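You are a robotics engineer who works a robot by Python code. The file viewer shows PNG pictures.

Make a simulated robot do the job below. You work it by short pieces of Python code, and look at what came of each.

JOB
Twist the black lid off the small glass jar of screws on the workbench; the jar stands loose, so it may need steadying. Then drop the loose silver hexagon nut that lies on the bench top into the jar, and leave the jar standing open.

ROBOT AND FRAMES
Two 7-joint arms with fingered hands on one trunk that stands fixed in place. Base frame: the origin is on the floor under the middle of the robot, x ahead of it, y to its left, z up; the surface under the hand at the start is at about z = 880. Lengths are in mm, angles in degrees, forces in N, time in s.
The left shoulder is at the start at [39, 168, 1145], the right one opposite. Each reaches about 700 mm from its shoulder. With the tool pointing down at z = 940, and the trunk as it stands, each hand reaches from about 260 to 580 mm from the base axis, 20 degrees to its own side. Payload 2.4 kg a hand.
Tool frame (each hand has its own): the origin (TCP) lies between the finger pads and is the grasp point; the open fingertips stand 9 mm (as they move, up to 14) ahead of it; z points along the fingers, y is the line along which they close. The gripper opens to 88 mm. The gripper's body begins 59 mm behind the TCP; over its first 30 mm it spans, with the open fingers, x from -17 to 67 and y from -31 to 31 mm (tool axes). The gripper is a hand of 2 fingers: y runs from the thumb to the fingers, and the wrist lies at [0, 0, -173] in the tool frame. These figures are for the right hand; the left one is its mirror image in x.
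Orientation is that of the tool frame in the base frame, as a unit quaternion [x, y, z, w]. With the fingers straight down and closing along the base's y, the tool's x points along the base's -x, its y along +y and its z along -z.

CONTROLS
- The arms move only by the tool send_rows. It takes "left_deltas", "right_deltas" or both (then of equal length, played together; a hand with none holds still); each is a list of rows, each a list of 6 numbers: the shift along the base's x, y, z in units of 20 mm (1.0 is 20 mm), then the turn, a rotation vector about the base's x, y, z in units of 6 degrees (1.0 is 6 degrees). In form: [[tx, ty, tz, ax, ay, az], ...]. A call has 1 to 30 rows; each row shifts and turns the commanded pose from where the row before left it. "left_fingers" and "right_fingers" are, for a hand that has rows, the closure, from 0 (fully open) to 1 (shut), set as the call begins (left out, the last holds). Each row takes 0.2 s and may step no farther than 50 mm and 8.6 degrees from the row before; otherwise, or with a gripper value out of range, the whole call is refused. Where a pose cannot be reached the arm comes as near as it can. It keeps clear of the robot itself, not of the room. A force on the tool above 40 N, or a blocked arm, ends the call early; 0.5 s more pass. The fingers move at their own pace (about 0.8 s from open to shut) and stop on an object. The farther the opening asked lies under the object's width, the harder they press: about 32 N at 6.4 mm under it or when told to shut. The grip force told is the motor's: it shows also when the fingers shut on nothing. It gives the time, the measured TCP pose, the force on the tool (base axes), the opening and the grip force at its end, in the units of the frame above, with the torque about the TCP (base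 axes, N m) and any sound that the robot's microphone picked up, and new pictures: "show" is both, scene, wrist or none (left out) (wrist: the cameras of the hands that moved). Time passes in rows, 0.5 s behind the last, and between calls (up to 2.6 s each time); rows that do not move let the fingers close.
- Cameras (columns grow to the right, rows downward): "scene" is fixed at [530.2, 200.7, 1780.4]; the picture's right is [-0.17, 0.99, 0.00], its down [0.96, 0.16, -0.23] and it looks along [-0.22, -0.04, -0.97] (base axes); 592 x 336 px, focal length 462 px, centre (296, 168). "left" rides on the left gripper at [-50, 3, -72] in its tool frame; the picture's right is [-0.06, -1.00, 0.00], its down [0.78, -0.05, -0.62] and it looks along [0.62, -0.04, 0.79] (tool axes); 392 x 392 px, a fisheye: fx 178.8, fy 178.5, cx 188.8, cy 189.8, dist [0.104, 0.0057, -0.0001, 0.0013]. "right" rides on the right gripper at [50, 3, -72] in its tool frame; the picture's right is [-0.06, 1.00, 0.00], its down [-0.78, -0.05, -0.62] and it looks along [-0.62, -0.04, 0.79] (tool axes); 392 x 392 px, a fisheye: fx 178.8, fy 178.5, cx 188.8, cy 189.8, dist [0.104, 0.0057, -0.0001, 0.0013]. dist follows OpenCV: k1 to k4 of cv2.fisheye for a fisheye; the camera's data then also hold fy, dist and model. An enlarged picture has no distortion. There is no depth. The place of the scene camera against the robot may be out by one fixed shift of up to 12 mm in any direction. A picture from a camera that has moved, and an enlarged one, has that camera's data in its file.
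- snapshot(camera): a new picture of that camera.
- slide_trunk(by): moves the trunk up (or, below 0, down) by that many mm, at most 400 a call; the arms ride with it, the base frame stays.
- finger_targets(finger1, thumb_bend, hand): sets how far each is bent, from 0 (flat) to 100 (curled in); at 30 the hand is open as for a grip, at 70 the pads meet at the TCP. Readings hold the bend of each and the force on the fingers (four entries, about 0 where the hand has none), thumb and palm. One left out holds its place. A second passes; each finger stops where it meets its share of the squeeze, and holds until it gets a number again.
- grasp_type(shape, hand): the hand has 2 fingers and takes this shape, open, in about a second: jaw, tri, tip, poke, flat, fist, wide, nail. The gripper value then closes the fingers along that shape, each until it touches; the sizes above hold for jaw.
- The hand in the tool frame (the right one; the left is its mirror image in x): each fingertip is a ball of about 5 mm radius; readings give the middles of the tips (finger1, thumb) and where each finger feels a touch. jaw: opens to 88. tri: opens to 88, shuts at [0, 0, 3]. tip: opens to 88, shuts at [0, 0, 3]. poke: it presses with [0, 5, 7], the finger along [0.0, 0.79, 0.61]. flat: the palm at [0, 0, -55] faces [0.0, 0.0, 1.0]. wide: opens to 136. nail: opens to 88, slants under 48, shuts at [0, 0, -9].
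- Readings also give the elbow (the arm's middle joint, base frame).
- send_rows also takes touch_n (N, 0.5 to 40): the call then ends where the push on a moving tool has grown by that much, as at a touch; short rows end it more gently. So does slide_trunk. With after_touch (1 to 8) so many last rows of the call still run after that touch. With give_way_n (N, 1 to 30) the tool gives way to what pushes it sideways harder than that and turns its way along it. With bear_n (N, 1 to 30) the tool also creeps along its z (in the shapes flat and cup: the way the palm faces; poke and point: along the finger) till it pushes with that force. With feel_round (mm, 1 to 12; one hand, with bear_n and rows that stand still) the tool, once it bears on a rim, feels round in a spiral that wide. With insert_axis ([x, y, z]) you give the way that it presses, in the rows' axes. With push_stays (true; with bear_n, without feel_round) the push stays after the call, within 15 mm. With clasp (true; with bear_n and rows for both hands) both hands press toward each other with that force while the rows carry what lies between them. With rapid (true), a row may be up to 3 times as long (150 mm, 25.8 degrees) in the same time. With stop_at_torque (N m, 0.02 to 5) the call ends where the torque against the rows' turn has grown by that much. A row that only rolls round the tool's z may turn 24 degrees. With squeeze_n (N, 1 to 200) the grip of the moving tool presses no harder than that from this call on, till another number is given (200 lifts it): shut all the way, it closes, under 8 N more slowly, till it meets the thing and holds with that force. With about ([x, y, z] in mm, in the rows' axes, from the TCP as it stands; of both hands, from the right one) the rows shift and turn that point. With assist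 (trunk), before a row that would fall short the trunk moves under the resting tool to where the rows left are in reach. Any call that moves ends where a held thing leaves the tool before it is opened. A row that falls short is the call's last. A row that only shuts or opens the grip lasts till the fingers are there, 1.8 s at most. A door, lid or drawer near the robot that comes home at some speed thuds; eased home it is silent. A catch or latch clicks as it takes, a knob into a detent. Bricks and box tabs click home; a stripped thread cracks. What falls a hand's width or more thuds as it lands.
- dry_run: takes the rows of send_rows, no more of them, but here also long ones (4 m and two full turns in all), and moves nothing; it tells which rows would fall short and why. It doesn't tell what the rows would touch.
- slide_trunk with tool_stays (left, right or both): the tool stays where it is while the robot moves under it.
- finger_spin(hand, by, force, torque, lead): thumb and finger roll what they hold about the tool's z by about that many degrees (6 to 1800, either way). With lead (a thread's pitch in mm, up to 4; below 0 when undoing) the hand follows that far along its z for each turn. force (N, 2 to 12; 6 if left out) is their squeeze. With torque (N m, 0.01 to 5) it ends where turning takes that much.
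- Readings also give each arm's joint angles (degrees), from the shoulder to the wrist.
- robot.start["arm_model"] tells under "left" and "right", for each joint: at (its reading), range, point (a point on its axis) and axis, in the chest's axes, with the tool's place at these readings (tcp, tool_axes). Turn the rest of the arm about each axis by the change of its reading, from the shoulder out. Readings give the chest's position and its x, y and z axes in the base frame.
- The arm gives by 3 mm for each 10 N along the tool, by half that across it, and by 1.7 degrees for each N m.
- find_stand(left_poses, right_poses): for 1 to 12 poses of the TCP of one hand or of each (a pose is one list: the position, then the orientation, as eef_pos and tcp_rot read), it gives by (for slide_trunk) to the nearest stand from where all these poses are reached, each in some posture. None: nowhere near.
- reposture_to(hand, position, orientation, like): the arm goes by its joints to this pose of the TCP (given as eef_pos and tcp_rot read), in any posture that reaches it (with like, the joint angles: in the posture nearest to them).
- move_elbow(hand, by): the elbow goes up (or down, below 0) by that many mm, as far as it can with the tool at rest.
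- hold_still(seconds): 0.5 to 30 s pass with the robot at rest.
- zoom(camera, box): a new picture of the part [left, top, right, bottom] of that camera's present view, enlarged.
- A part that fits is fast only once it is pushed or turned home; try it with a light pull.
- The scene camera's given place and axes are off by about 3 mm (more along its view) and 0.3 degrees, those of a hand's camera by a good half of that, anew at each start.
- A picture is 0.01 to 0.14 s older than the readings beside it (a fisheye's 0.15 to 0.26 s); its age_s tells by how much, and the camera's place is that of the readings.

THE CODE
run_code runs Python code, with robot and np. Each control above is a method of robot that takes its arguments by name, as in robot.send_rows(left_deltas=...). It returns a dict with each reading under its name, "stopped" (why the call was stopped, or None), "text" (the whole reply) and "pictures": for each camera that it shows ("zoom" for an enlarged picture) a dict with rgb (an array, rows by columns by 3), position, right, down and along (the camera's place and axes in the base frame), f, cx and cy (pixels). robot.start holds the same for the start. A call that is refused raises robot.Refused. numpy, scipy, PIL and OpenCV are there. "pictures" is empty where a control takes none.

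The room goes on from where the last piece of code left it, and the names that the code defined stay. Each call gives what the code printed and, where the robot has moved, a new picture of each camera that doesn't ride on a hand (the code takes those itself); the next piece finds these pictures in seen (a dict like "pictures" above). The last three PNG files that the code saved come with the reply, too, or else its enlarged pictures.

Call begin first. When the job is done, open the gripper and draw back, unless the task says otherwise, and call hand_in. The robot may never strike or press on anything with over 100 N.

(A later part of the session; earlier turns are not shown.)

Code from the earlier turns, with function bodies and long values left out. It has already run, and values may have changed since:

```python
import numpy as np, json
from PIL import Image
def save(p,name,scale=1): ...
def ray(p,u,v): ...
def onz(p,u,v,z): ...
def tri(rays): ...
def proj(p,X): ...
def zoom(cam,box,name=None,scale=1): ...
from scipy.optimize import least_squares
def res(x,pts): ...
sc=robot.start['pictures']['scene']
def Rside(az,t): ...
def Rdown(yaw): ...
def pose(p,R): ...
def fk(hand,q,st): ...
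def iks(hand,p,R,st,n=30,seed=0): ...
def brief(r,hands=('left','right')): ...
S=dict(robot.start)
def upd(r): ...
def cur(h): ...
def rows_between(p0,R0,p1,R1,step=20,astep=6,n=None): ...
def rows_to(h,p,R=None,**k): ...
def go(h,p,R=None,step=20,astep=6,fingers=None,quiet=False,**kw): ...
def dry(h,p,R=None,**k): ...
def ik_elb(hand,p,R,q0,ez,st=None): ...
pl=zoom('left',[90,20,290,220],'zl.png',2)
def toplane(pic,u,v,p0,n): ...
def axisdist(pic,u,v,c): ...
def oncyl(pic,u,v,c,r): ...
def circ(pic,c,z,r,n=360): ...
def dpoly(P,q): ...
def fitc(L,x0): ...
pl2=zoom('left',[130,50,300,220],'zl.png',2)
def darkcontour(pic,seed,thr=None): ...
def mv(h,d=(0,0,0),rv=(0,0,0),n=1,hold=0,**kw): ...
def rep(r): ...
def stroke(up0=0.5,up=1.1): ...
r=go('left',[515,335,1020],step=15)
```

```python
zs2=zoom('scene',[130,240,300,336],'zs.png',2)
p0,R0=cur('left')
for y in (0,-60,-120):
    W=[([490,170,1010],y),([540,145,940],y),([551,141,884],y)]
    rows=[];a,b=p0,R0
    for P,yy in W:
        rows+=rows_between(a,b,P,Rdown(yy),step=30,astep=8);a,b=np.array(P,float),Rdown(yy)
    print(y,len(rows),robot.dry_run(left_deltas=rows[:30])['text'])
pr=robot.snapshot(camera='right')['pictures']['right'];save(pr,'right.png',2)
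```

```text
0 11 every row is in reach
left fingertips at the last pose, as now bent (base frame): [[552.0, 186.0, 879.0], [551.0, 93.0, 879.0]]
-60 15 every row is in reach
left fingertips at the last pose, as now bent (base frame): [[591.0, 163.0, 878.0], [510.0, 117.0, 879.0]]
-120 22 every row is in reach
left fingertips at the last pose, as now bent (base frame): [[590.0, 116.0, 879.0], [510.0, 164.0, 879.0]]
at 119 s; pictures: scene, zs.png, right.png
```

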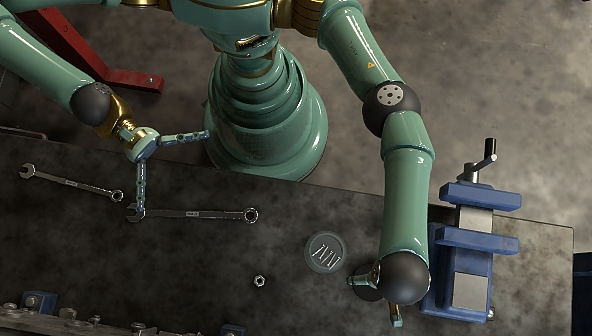

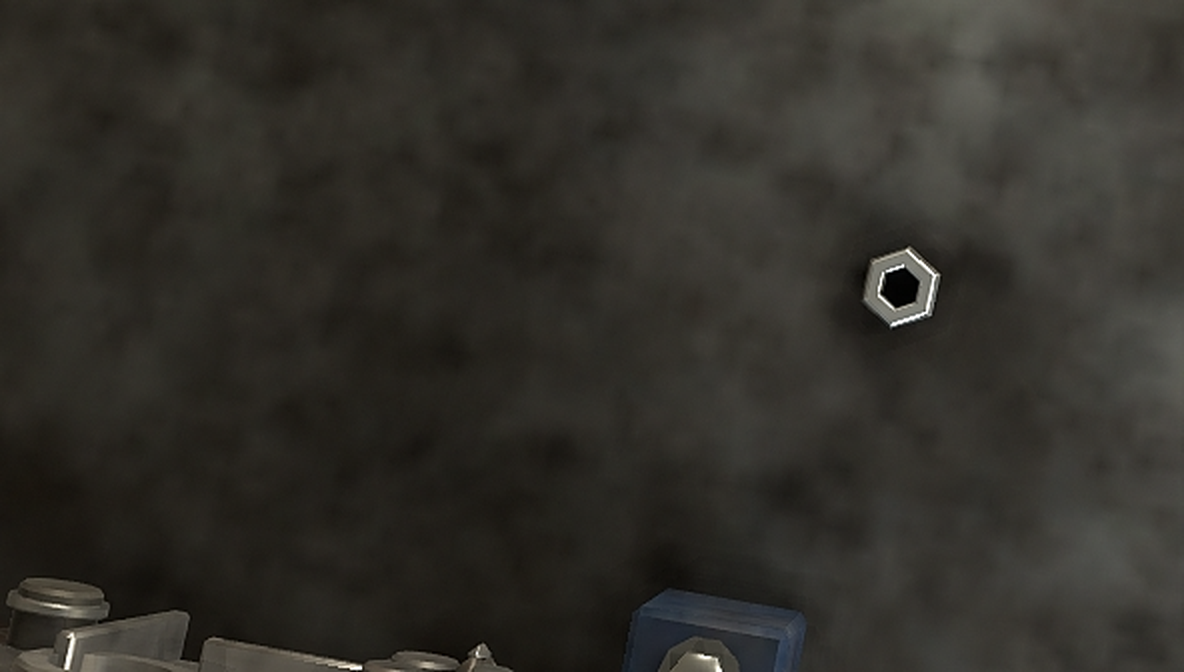

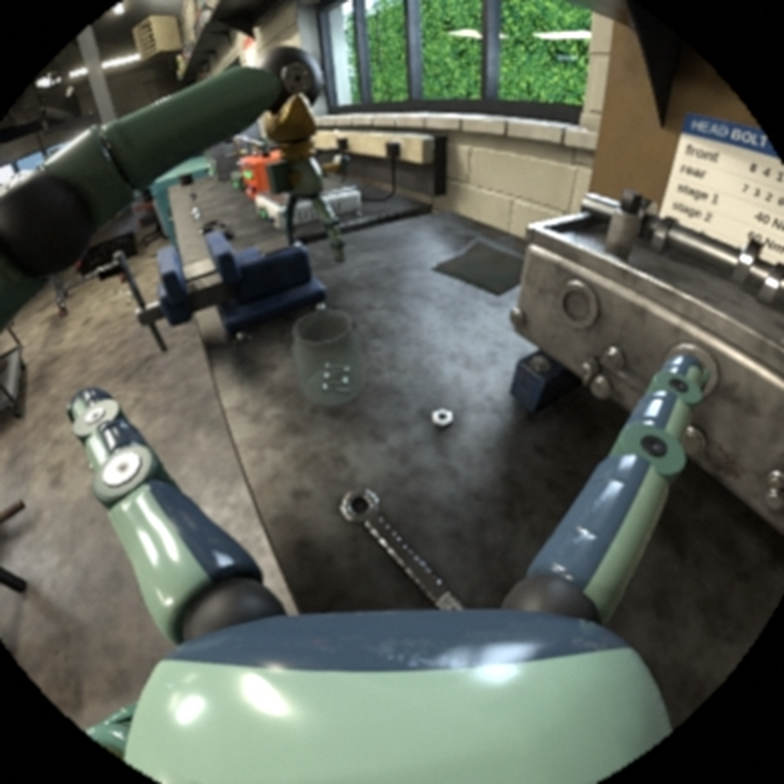

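```python
V=np.array([onz(zs2,u/2,v/2,891) for u,v in [(908,247),(941,274),(932,316),(891,327),(862,299),(871,260)]])
c=V.mean(0);print(c,[ (round(float(np.degrees(np.arctan2(*(v-c)[[1,0]])))%60,1),round(float(np.linalg.norm(v-c)),1)) for v in V])
r=upd(robot.grasp_type(shape='nail',hand='left'))
r=go('left',[495,175,1015],Rdown(-60),step=15,astep=7,fingers=0.55,squeeze_n=5)
r=go('left',[549,141,945],Rdown(-60),step=10,touch_n=5);print(r['left_fingertips'],r['left_finger_gap'])
pn=zoom('left',[130,70,260,200],'zl.png',2)
save(robot.snapshot(camera='left')['pictures']['left'],'left.png',2)
```

```text
[550.5255949  134.49935793 891.        ] [(0.1, 10.6), (57.3, 11.3), (58.0, 11.4), (56.3, 10.7), (56.2, 10.8), (58.6, 10.8)]
t 123.4 stopped None
left [ 495.2  174.4 1013.4] [ 0.502  0.865 -0.002 -0.002] F [0.8, 0.5, -0.1] T [-0.03, 0.01, -0.01] gap 39.8 gf 0.1 q [121.6, 32.9, -101.7, 68.2, 108.1, -99.2, 64.4] elb [275.9, 291.7, 1141.0]
t 127.6 stopped None
left [549.  141.1 943.7] [0.502 0.865 0.002 0.001] F [0.2, -0.8, 0.0] T [-0.02, -0.01, -0.01] gap 39.8 gf 0.1 q [111.5, 19.2, -104.1, 47.7, 105.8, -91.8, 56.9] elb [309.8, 233.1, 1102.7]
[[-0.5, 24.4, -8.1], [-0.3, -26.5, -8.4]] 39.8
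at 128 s; pictures: scene, zl.png, left.png
```

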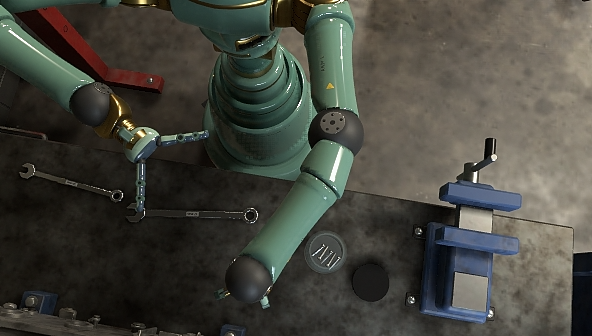

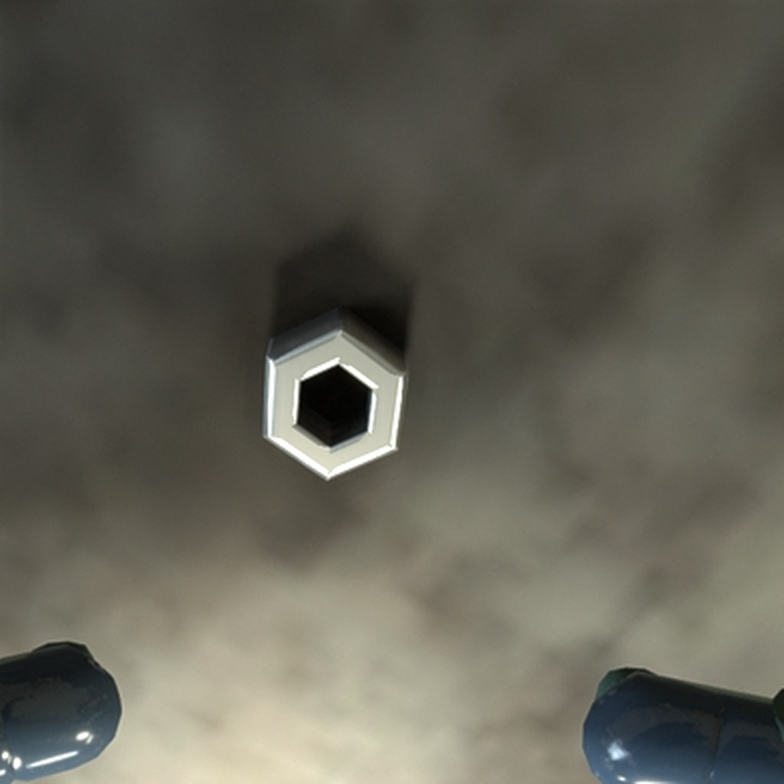

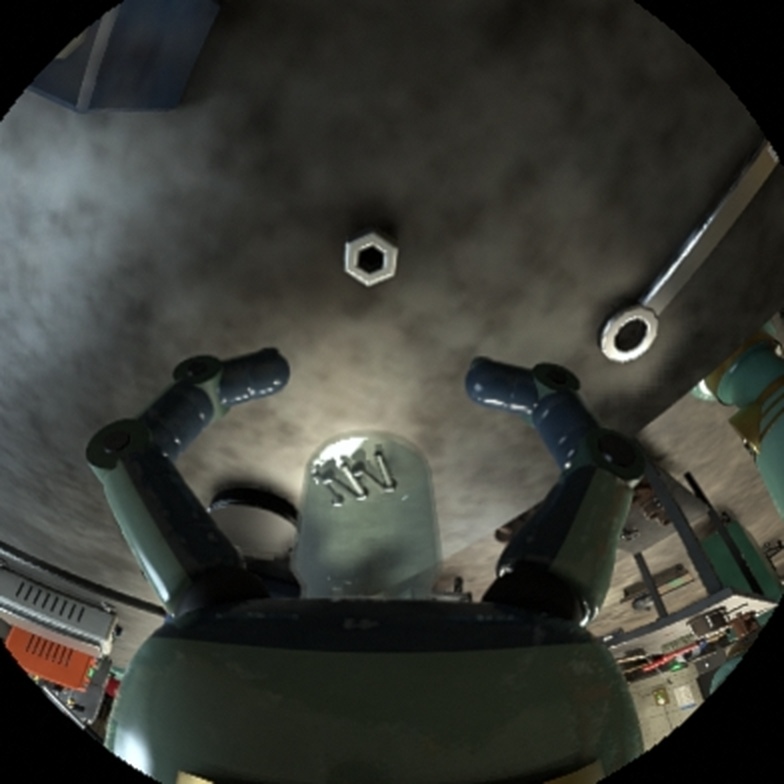

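```python
for zt in (888,890,892):
    V=np.array([onz(pn,u/2,v/2,zt) for u,v in [(340,331),(406,373),(397,449),(328,480),(263,436),(267,359)]])
    c=V.mean(0);print(c,[ (round(float(np.degrees(np.arctan2(*(v-c)[[1,0]])))%60,1),round(float(np.linalg.norm(v-c)),1)) for v in V])
p,R=cur('left')
for uv,t in zip([(68,708),(636,732)],S['left_fingertips']):
    print(t,R.inv().apply(onz(pn,uv[0]/2,uv[1]/2,p[2]-t[2])-p))
print(tri([ray(pn,334/2,405/2),ray(pl,769/2,222/2),ray(pl2,754/2,64/2)]))
```

```text
[553.5977405  138.69250296 888.        ] [(57.8, 9.9), (58.2, 10.8), (59.4, 10.7), (58.4, 10.6), (56.0, 10.7), (57.6, 10.8)]
[553.94573829 138.0860374  890.        ] [(57.8, 9.8), (58.2, 10.6), (59.4, 10.5), (58.4, 10.5), (56.0, 10.6), (57.6, 10.6)]
[554.29373609 137.47957184 892.        ] [(57.8, 9.6), (58.2, 10.4), (59.4, 10.4), (58.4, 10.3), (56.0, 10.4), (57.6, 10.5)]
[-0.5, 24.4, -8.1] [ 0.65093099 24.26121385 -7.99162226]
[-0.3, -26.5, -8.4] [ -0.17976773 -24.83380758  -8.51096724]
(array([553.63464175, 138.50267138, 887.92244546]), [np.float64(0.013137257564939319), np.float64(1.0343769128823614), np.float64(1.0223060621167195)])
at 128 s; pictures: none, as the robot has not moved
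```

```python
r=go('left',[553.6,138.6,897],Rdown(-62),step=6,fingers=0.67,touch_n=4)
r=mv('left',n=2);brief(r,('left',));print(r['left_fingertips'])
pn2=zoom('left',[130,110,260,240],'zl.png',2)
```

```text
t 129.8 stopped None
left [555.4 136.8 898.8] [ 0.512  0.859 -0.003  0.001] F [0.6, 0.1, 1.4] T [-0.02, 0.02, -0.01] gap 28.2 gf 0.1 q [106.0, 18.3, -103.7, 46.3, 103.7, -87.3, 55.1] elb [317.3, 226.7, 1079.4]
t 130.3 stopped None
left [555.4 136.8 899.1] [ 0.512  0.859 -0.002  0.002] F [0.7, 0.0, -0.4] T [0.0, -0.03, -0.01] gap 28.2 gf 0.0 q [106.0, 18.3, -103.8, 46.3, 103.7, -87.3, 55.1] elb [317.3, 226.7, 1079.4]
[[-0.4, 19.6, -8.3], [0.7, -19.5, -8.8]]
at 130 s; pictures: scene, zl.png
```

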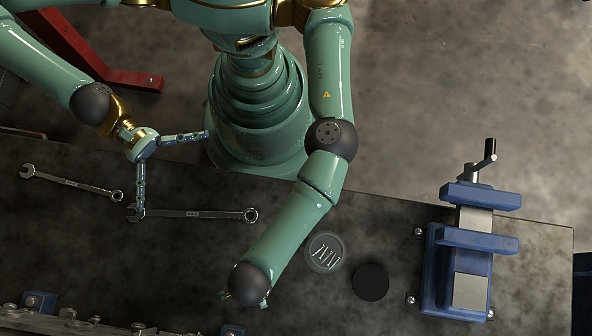

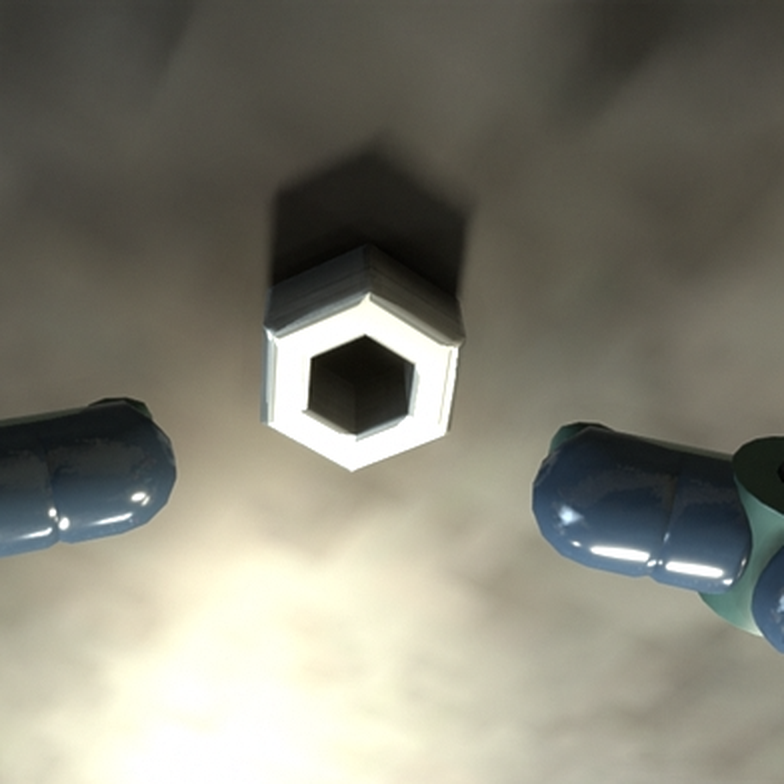

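```python
p,R=cur('left')
print(tri([ray(pn,334/2,405/2),ray(pn2,361/2,384/2)]))
for zt in (888,890):
    X=onz(pn2,361/2,384/2,zt);print(X,R.inv().apply(X-p))
for uv,t in zip([(115,467),(594,497)],S['left_fingertips']):
    print(t,R.inv().apply(onz(pn2,uv[0]/2,uv[1]/2,p[2]-t[2])-p))
```

```text
(array([554.14226894, 137.44190076, 891.22785993]), [np.float64(0.10049351557193971), np.float64(0.10049351557191738)])
[552.96318561 139.06316522 888.        ] [ 3.21074745 -1.0513675  11.08402943]
[553.64517873 138.01952707 890.        ] [ 1.95737898 -0.95074658  9.09073113]
[-0.4, 19.6, -8.3] [-0.04058152 18.98769887 -8.32626473]
[0.7, -19.5, -8.8] [  0.33677617 -19.63329494  -8.7747371 ]
at 130 s; pictures: none, as the robot has not moved
```

```python
r=mv('left',(-1.7,1.3,0),n=2,hold=1)
r=mv('left',(0,0,-16),n=8,touch_n=2.5);brief(r,('left',))
r=mv('left',n=8,bear_n=3);brief(r,('left',));print(r.get('left_touch'),r['left_finger forces'],r['left_fingertips'])
pn3=zoom('left',[130,120,260,250],'z1.png',2)
```

```text
t 133.1 stopped None
left [552.5 140.4 881.7] [ 0.512  0.859 -0.002  0.002] F [1.8, 0.2, -0.1] T [-0.02, -0.02, -0.01] gap 28.2 gf 0.0 q [104.3, 19.4, -103.8, 48.2, 102.7, -85.4, 55.9] elb [313.5, 231.8, 1068.5]
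t 135.1 stopped None
left [553.9 139.7 876.2] [ 0.512  0.859 -0.003  0.002] F [-0.1, -0.3, 2.3] T [0.0, 0.0, 0.02] gap 28.9 gf 0.1 q [103.5, 19.2, -103.7, 47.7, 102.3, -84.8, 55.6] elb [315.5, 234.1, 1064.8]
[[1.5, 16.4, -4.3], [1.4, -18.4, -3.9]] [2.1, 0.0, 0.0, 0.1, 1.5, 0.0] [[0.0, 19.1, -8.8], [0.7, -19.5, -8.8]]
at 135 s; pictures: scene, z1.png
```

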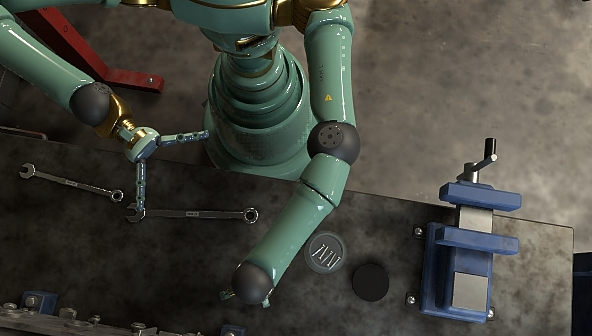

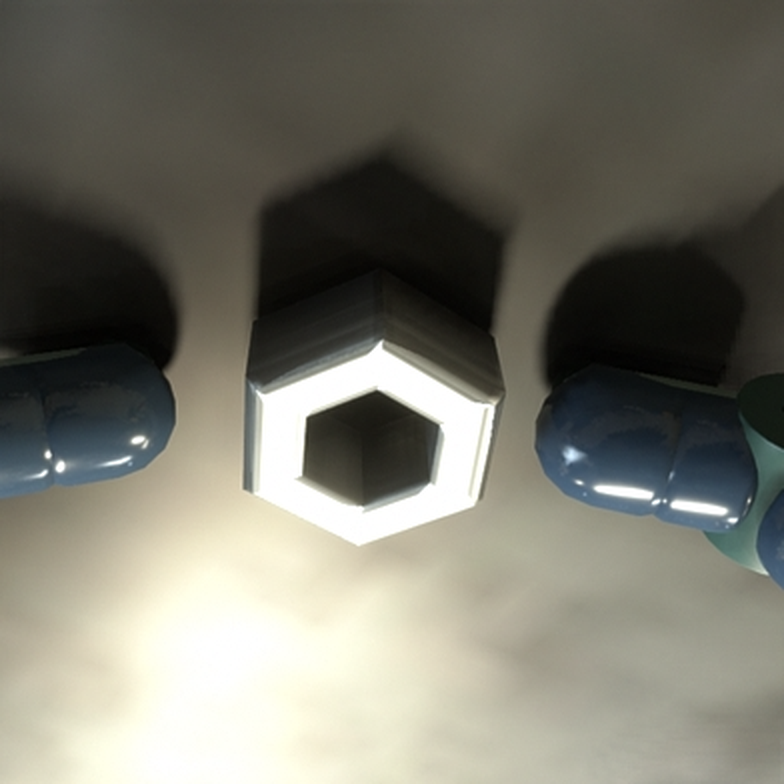

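```python
r=mv('left',n=7,left_fingers=1.0,squeeze_n=5,bear_n=3);brief(r,('left',));print(r.get('left_touch'),r['left_finger forces'],r['left_fingertips'])
r=mv('left',(0,0,32),n=4,hold=1);brief(r,('left',));print(r.get('left_touch'),r['left_finger forces'],r['left_fingertips'])
pn3=zoom('left',[130,120,260,250],'z1.png',2)
zoom('right',[170,150,270,250],'z2.png',2);
```

```text
t 136.7 stopped None
left [552.9 138.8 875.6] [ 0.513  0.858 -0.002  0.002] F [0.6, 0.2, 4.8] T [-0.02, -0.03, -0.01] gap 16.2 gf 5.3 q [103.4, 19.4, -103.7, 48.0, 102.2, -84.7, 55.8] elb [315.5, 234.1, 1064.8]
[[0.5, 10.7, -7.9], [0.4, -12.2, -8.2]] [6.6, 0.0, 0.0, 0.1, 5.6, 0.1] [[0.6, 12.3, -9.7], [0.7, -13.7, -9.9]]
t 138.1 stopped None
left [553.6 139.6 906.9] [ 0.512  0.859 -0.002  0.002] F [-0.3, -1.2, -0.3] T [0.0, 0.0, 0.01] gap 15.0 gf 4.7 q [106.4, 19.3, -102.1, 47.7, 102.6, -88.6, 55.7] elb [312.4, 230.7, 1079.3]
[[0.1, 7.9, -7.8], [-0.2, -10.8, -10.1]] [3.8, 0.0, 0.1, 0.0, 3.9, 0.1] [[0.2, 12.0, -8.9], [0.5, -15.0, -9.5]]
at 138 s; pictures: scene, z1.png, z2.png
```

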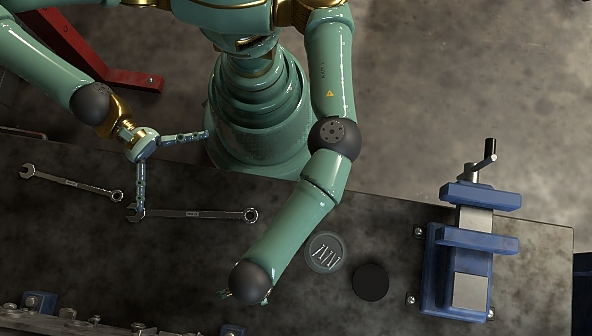

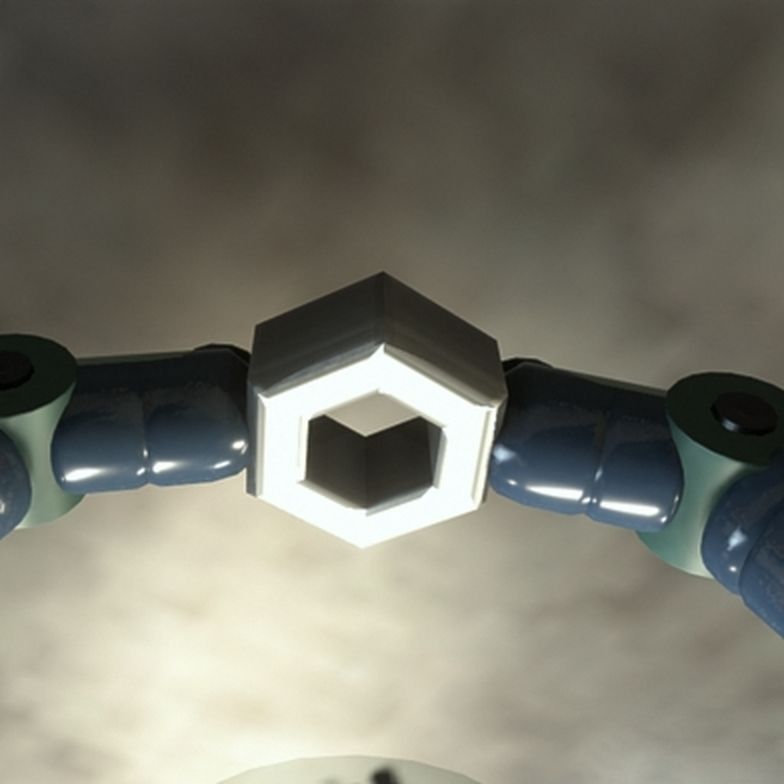

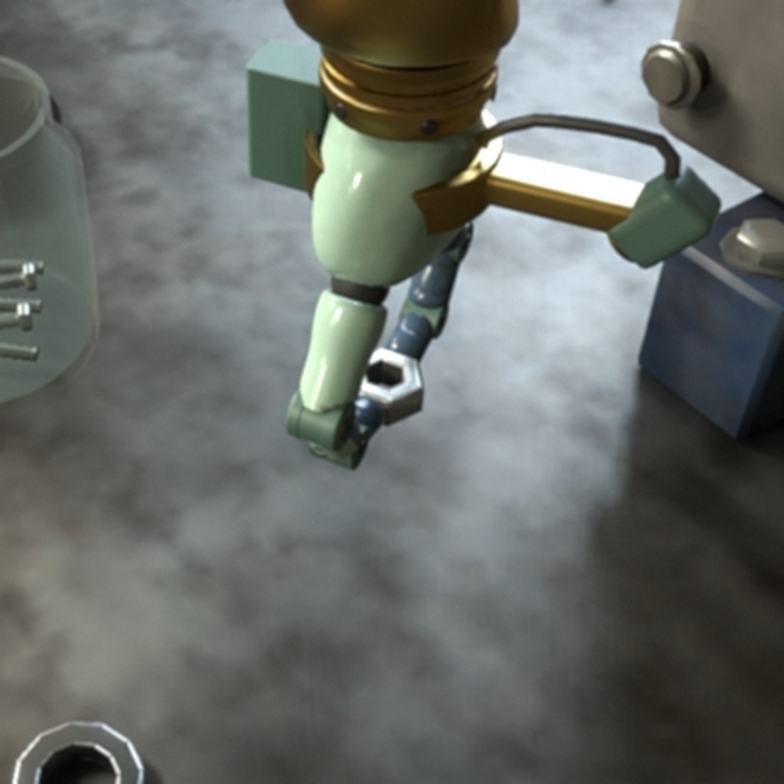

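```python
r=go('left',[525,150,1005],Rdown(-62),step=8)
r=go('left',[484,252,1005],Rdown(-62),step=8);print(r['left_finger forces'])
pj=zoom('left',[100,50,290,240],'z1.png',2)
zrj=zoom('right',[120,110,220,210],'z2.png',2)
```

```text
t 141.3 stopped None
left [ 524.2  151.3 1003.3] [ 0.515  0.857 -0.001  0.   ] F [0.8, 0.1, 0.5] T [-0.03, 0.01, 0.0] gap 14.9 gf 5.2 q [119.1, 23.8, -101.4, 54.8, 107.5, -99.1, 58.5] elb [297.1, 251.0, 1131.6]
t 144.6 stopped None
left [ 482.   250.7 1004.7] [ 0.515  0.857 -0.001  0.   ] F [-0.4, -0.3, -0.7] T [0.0, -0.03, 0.01] gap 14.9 gf 5.0 q [121.5, 44.4, -101.6, 71.5, 104.5, -100.5, 54.8] elb [249.6, 336.0, 1127.2]
[3.8, 0.1, 0.0, 0.1, 3.8, 0.0]
at 145 s; pictures: scene, z1.png, z2.png
```

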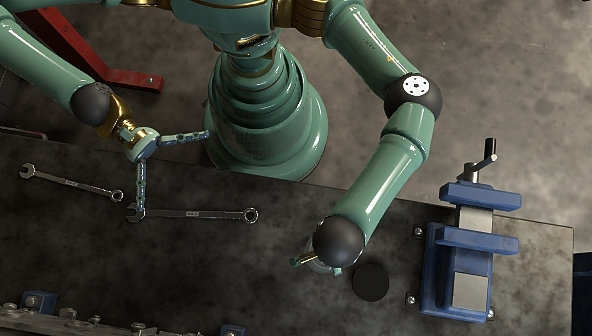

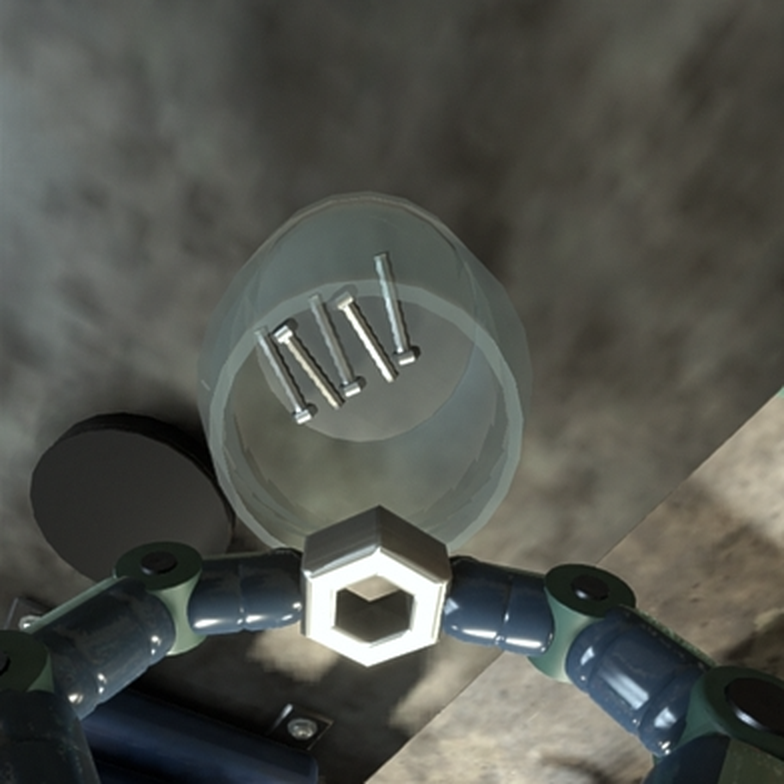

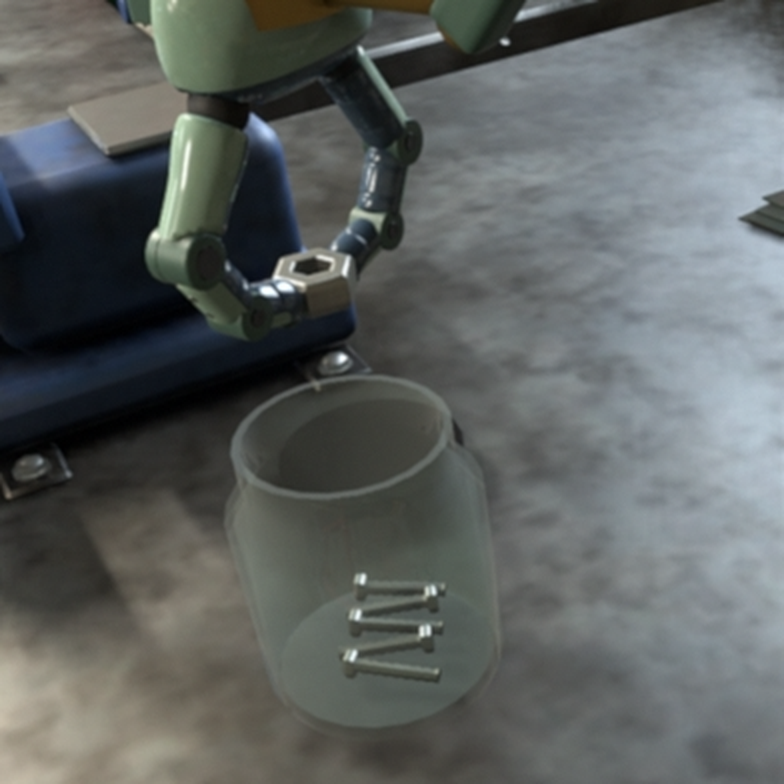

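```python
Lr=[(u/2,v/2) for u,v in [(209,425),(523,430),(370,280),(255,325),(480,325),(245,525),(490,520)]]
Lr2=[(u/2,v/2) for u,v in [(230,455),(454,415),(360,374),(320,499),(270,398),(415,475)]]
s=least_squares(res,[484,252,968,32],args=([(pj,Lr),(zrj,Lr2)],));print(s.x,np.round(s.fun,1))
s1=least_squares(lambda x:res([x[0],x[1],968,x[2]],[(pj,Lr)]),[480,255,32]);print(s1.x,np.round(s1.fun,1))
p,R=cur('left');N=onz(pj,374/2,612/2,p[2]+14);print('nut',N,N-p)
d=s1.x[:2]-N[:2];print(d)
d=np.clip(d,-6,6)
r=mv('left',(d[0],d[1],-(p[2]-976)),n=8,touch_n=2.5);brief(r,('left',))
pj2=zoom('left',[100,70,290,260],'z1.png',2)
zrj=zoom('right',[120,110,220,210],'z2.png',2)
```

```text
[482.10428158 251.31133636 966.9480891   31.20060158] [-0.9  0.6 -1.9 -2.  -0.9  0.9  1.9 -1.7  2.7  0.6 -0.3 -1.   1.8]
[480.63950295 252.37946963  31.11190674] [-0.  -0.1  0.  -0.1  0.1  0.1 -0. ]
nut [ 480.73394598  250.97029172 1018.7       ] [-1.26605402  0.27029172 14.        ]
[-0.09444303  1.40917791]
t 146.5 stopped None
left [485.  253.  975.9] [ 0.515  0.857 -0.001  0.   ] F [-0.4, 0.4, 0.6] T [-0.02, -0.01, -0.03] gap 14.9 gf 4.9 q [118.1, 45.8, -101.8, 73.8, 102.9, -97.0, 55.4] elb [248.6, 342.8, 1112.8]
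at 147 s; pictures: scene, z1.png, z2.png
```

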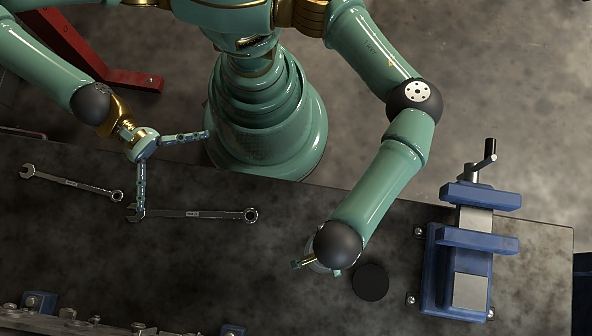

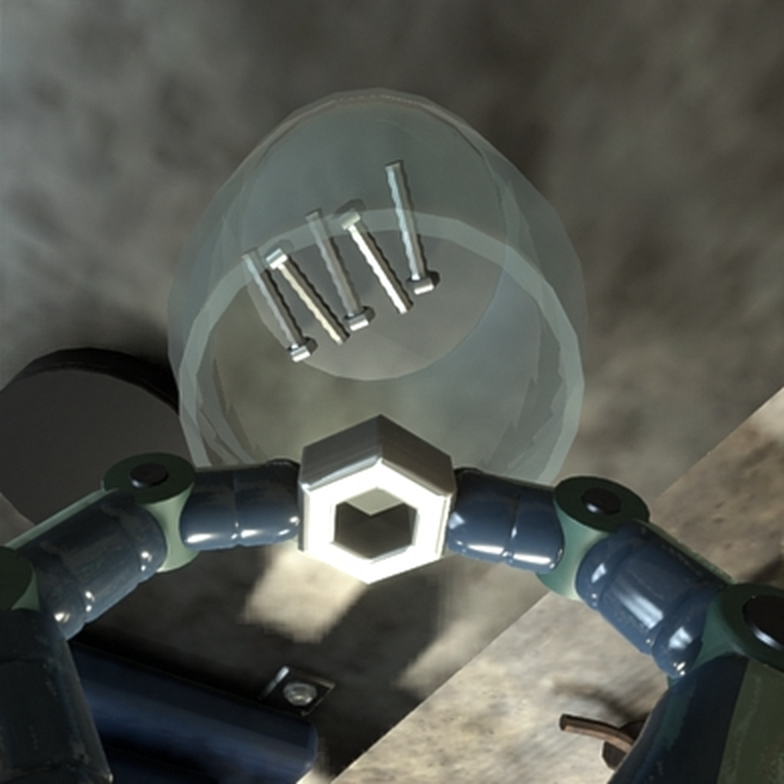

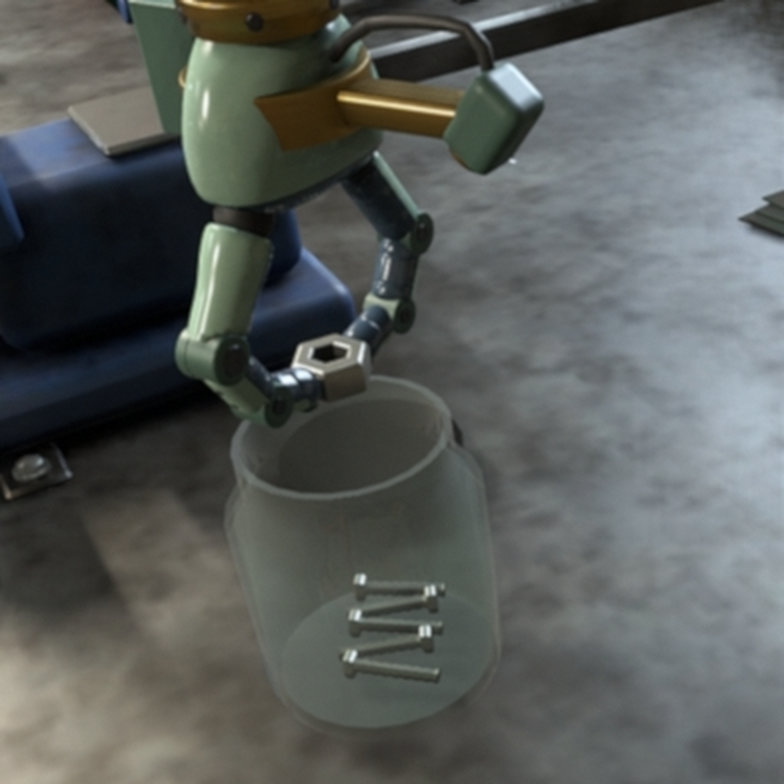

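```python
r=mv('left',(-0.5,0,-6),n=4,touch_n=2);brief(r,('left',))
r=mv('left',n=5,left_fingers=0.62);rep(r)
r=mv('left',(0,0,45),n=6);brief(r,('left',))
zoom('left',[120,50,270,200],'z1.png',2)
zoom('right',[120,110,220,210],'z2.png',2);
```

```text
t 147.8 stopped None
left [484.6 251.4 969.9] [0.514 0.858 0.    0.   ] F [-0.6, 0.1, 0.6] T [0.0, 0.04, -0.02] gap 14.9 gf 5.3 q [117.5, 46.0, -101.8, 74.6, 102.6, -96.2, 55.9] elb [248.8, 344.6, 1112.4]
t 149.8 stopped None
left [484.6 251.3 970. ] [ 0.515  0.857 -0.001  0.   ] F [0.5, 0.1, -0.5] T [-0.03, -0.01, 0.01] gap 32.3 gf 0.0 q [117.5, 46.0, -101.8, 74.6, 102.6, -96.2, 55.8] elb [249.5, 345.1, 1113.5]
right [ 420.9   11.2 1111.3] [ 0.634  0.363  0.59  -0.342] F [0.7, 0.1, 0.6] T [0.0, 0.01, 0.0] gap 136.1 gf 0.0 q [140.5, 48.0, -122.3, 125.0, 146.7, 11.4, 58.4] elb [207.5, -352.0, 1170.4]
 L [[-0.3, 21.2, -9.2], [0.0, -21.5, -8.9]] None [0.0, 0.1, 0.1, 0.0, 0.1, 0.1] [-0.07, 0.09, -0.14]
 R [[0.7, 71.9, -12.4], [0.4, -72.8, -14.5]] None [0.0, 0.0, 0.0, 0.0, 0.0, 0.0] [-0.03, 0.09, 0.33]
t 151.4 stopped None
left [ 482.7  253.5 1015.3] [ 0.515  0.857 -0.001  0.001] F [0.3, -0.7, 0.4] T [0.0, -0.01, -0.02] gap 32.3 gf 0.1 q [121.5, 43.6, -99.4, 69.1, 103.7, -102.9, 53.7] elb [252.9, 334.2, 1128.8]
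at 151 s; pictures: scene, z1.png, z2.png
```

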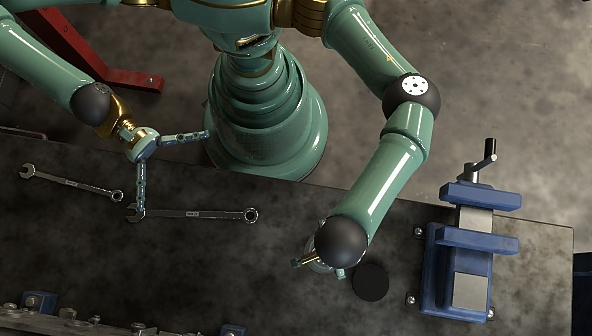

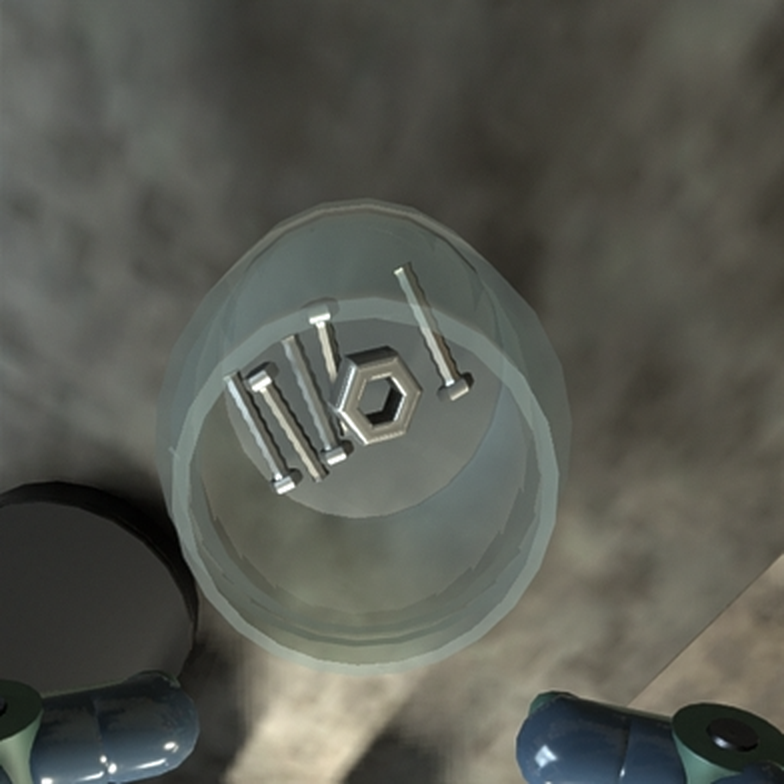

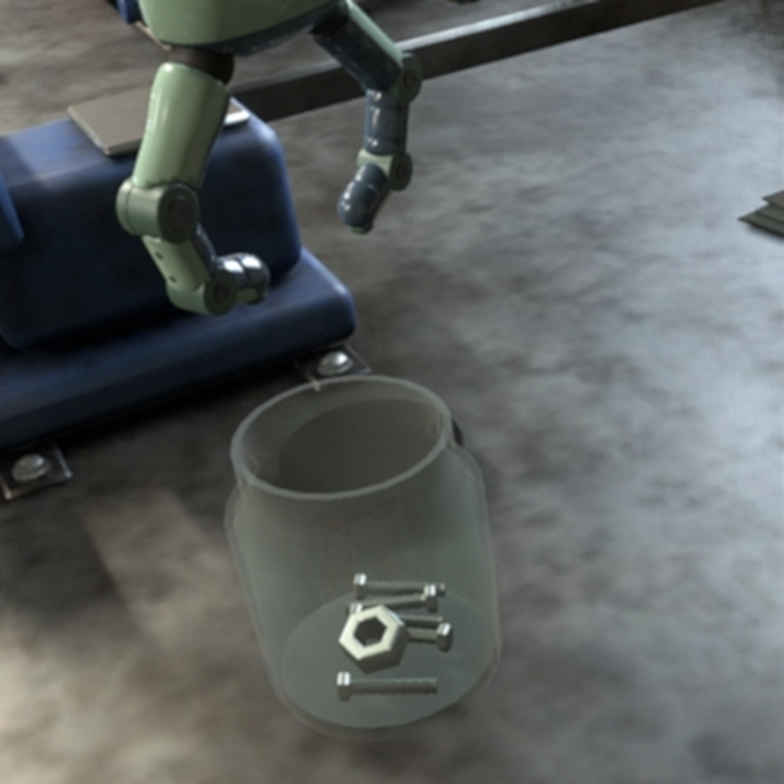

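```python
r=go('left',[440,280,1060],Rdown(-30),step=15,fingers=0.0)
r=upd(robot.grasp_type(shape='jaw',hand='left'))
r=upd(robot.slide_trunk(by=100));brief(r)
r=go('left',[345,345,1180],Rdown(0),step=20)
r=upd(robot.hold_still(seconds=1.5));brief(r)
zf=zoom('scene',[230,200,410,315],'z1.png',2)
now=robot.snapshot(camera='scene')['pictures']['scene']
Image.fromarray(np.vstack([sc['rgb'],now['rgb']]).astype(np.uint8)).resize((1184,1344),Image.LANCZOS).save('cmp.png')
```

```text
t 153.1 stopped None
left [ 441.1  278.2 1059.3] [ 0.261  0.965  0.    -0.004] F [-0.2, -0.8, 0.4] T [-0.01, 0.01, 0.03] gap 87.6 gf 0.1 q [130.5, 50.4, -101.3, 76.2, 107.1, -109.2, 86.2] elb [217.4, 358.8, 1145.5]
t 155.8 stopped None
left [ 441.6  280.5 1158.3] [ 0.263  0.965  0.002 -0.002] F [-0.3, 1.0, -0.8] T [0.02, -0.01, -0.04] gap 87.6 gf 0.1 q [116.9, 48.2, -85.6, 71.3, 97.9, -115.0, 85.0] elb [224.5, 352.5, 1224.2]
right [ 421.1   10.6 1209.8] [ 0.634  0.363  0.591 -0.343] F [0.9, -0.7, 0.7] T [-0.01, -0.01, 0.0] gap 136.1 gf 0.2 q [134.4, 47.2, -120.6, 121.5, 141.4, 9.7, 62.5] elb [200.3, -350.6, 1265.2]
t 158.1 stopped None
left [ 344.   342.4 1181. ] [-0.004  1.    -0.003 -0.001] F [0.2, 0.7, 0.0] T [0.01, -0.03, 0.0] gap 87.6 gf 0.1 q [143.9, 67.4, -110.2, 90.0, 109.3, -115.9, 114.1] elb [128.3, 410.7, 1236.1]
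t 159.6 stopped None
left [ 345.1  343.2 1181.1] [-0.004  1.    -0.003 -0.001] F [-0.3, -1.0, 0.2] T [0.01, 0.0, 0.04] gap 87.6 gf 0.0 q [143.8, 67.3, -110.2, 90.0, 109.3, -115.7, 114.0] elb [128.8, 406.8, 1239.8]
right [ 420.1   11.3 1211.9] [ 0.633  0.364  0.591 -0.343] F [1.2, 0.7, 0.1] T [-0.03, 0.04, 0.01] gap 136.1 gf 0.0 q [134.1, 47.2, -120.5, 121.4, 141.2, 9.7, 62.5] elb [199.6, -347.6, 1266.8]
at 160 s; pictures: scene, z1.png, cmp.png
```

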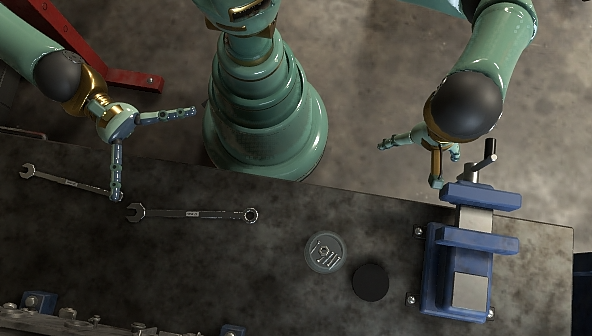

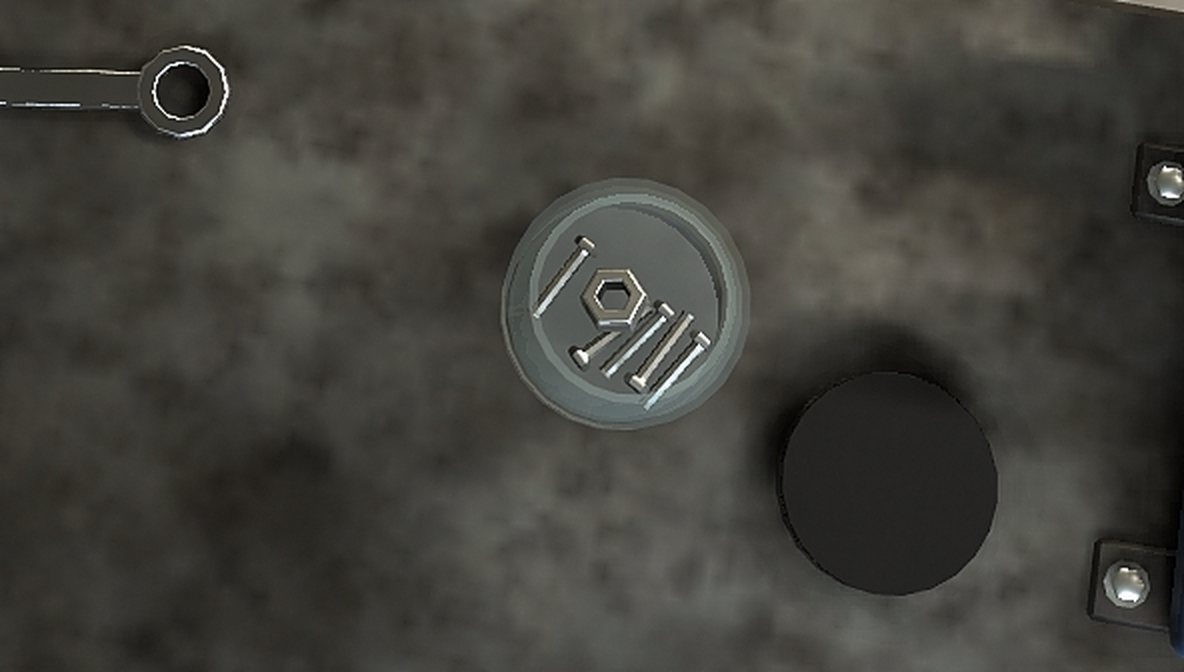

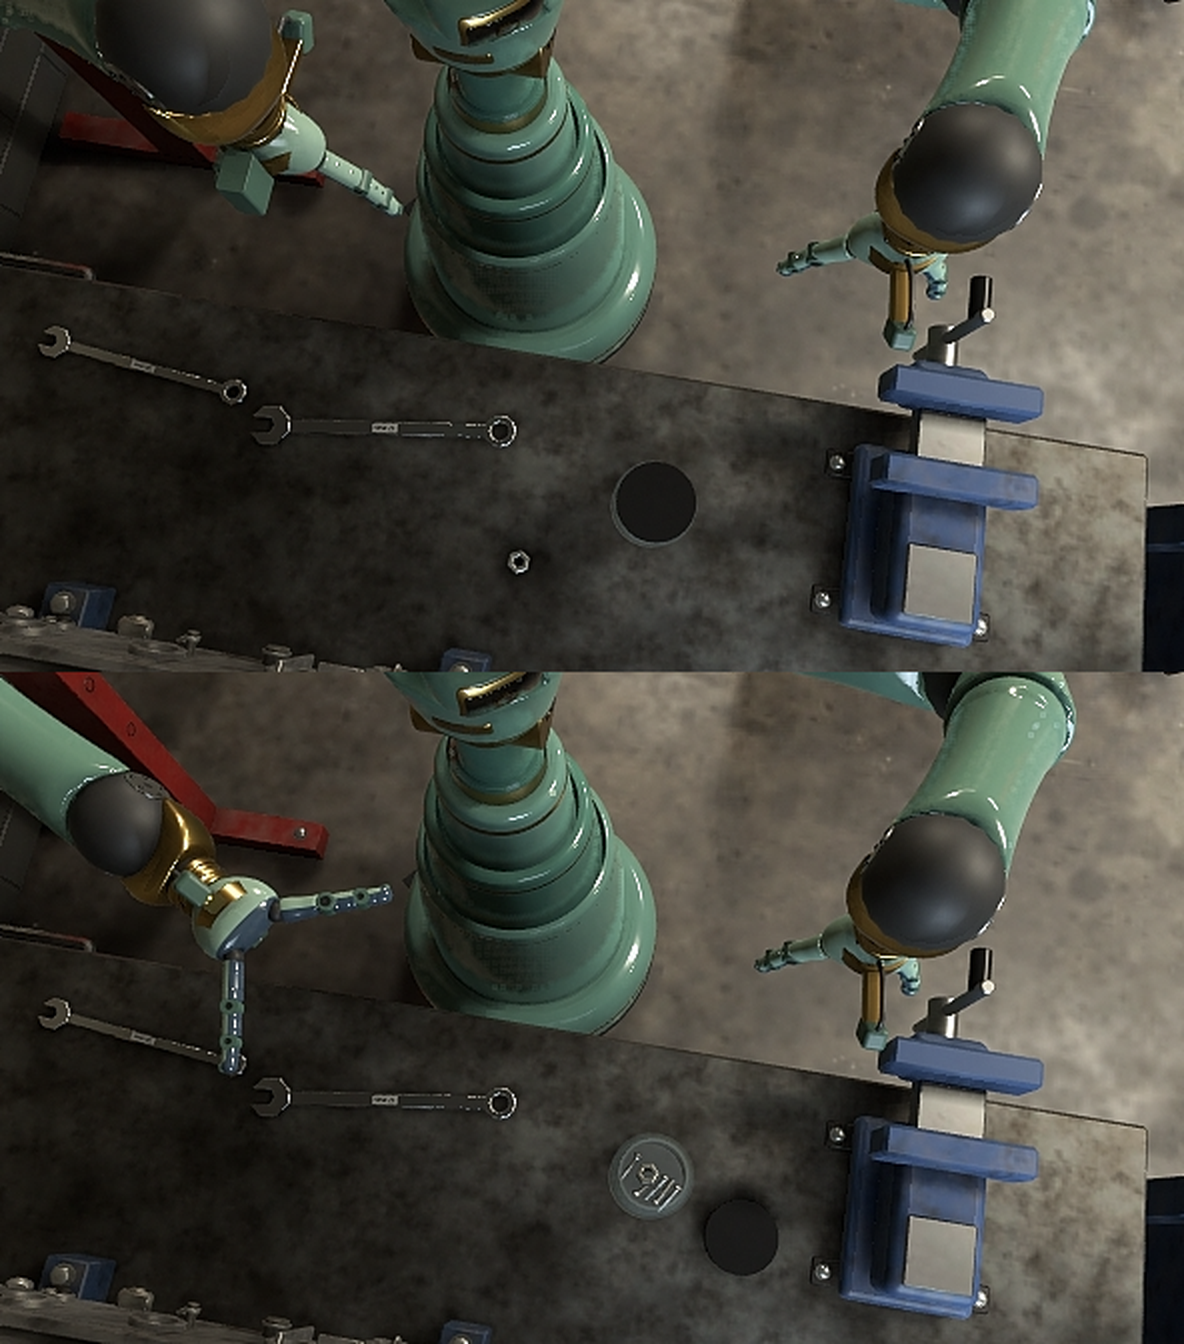

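Request:
hand_in()

```text
Handed in.
```

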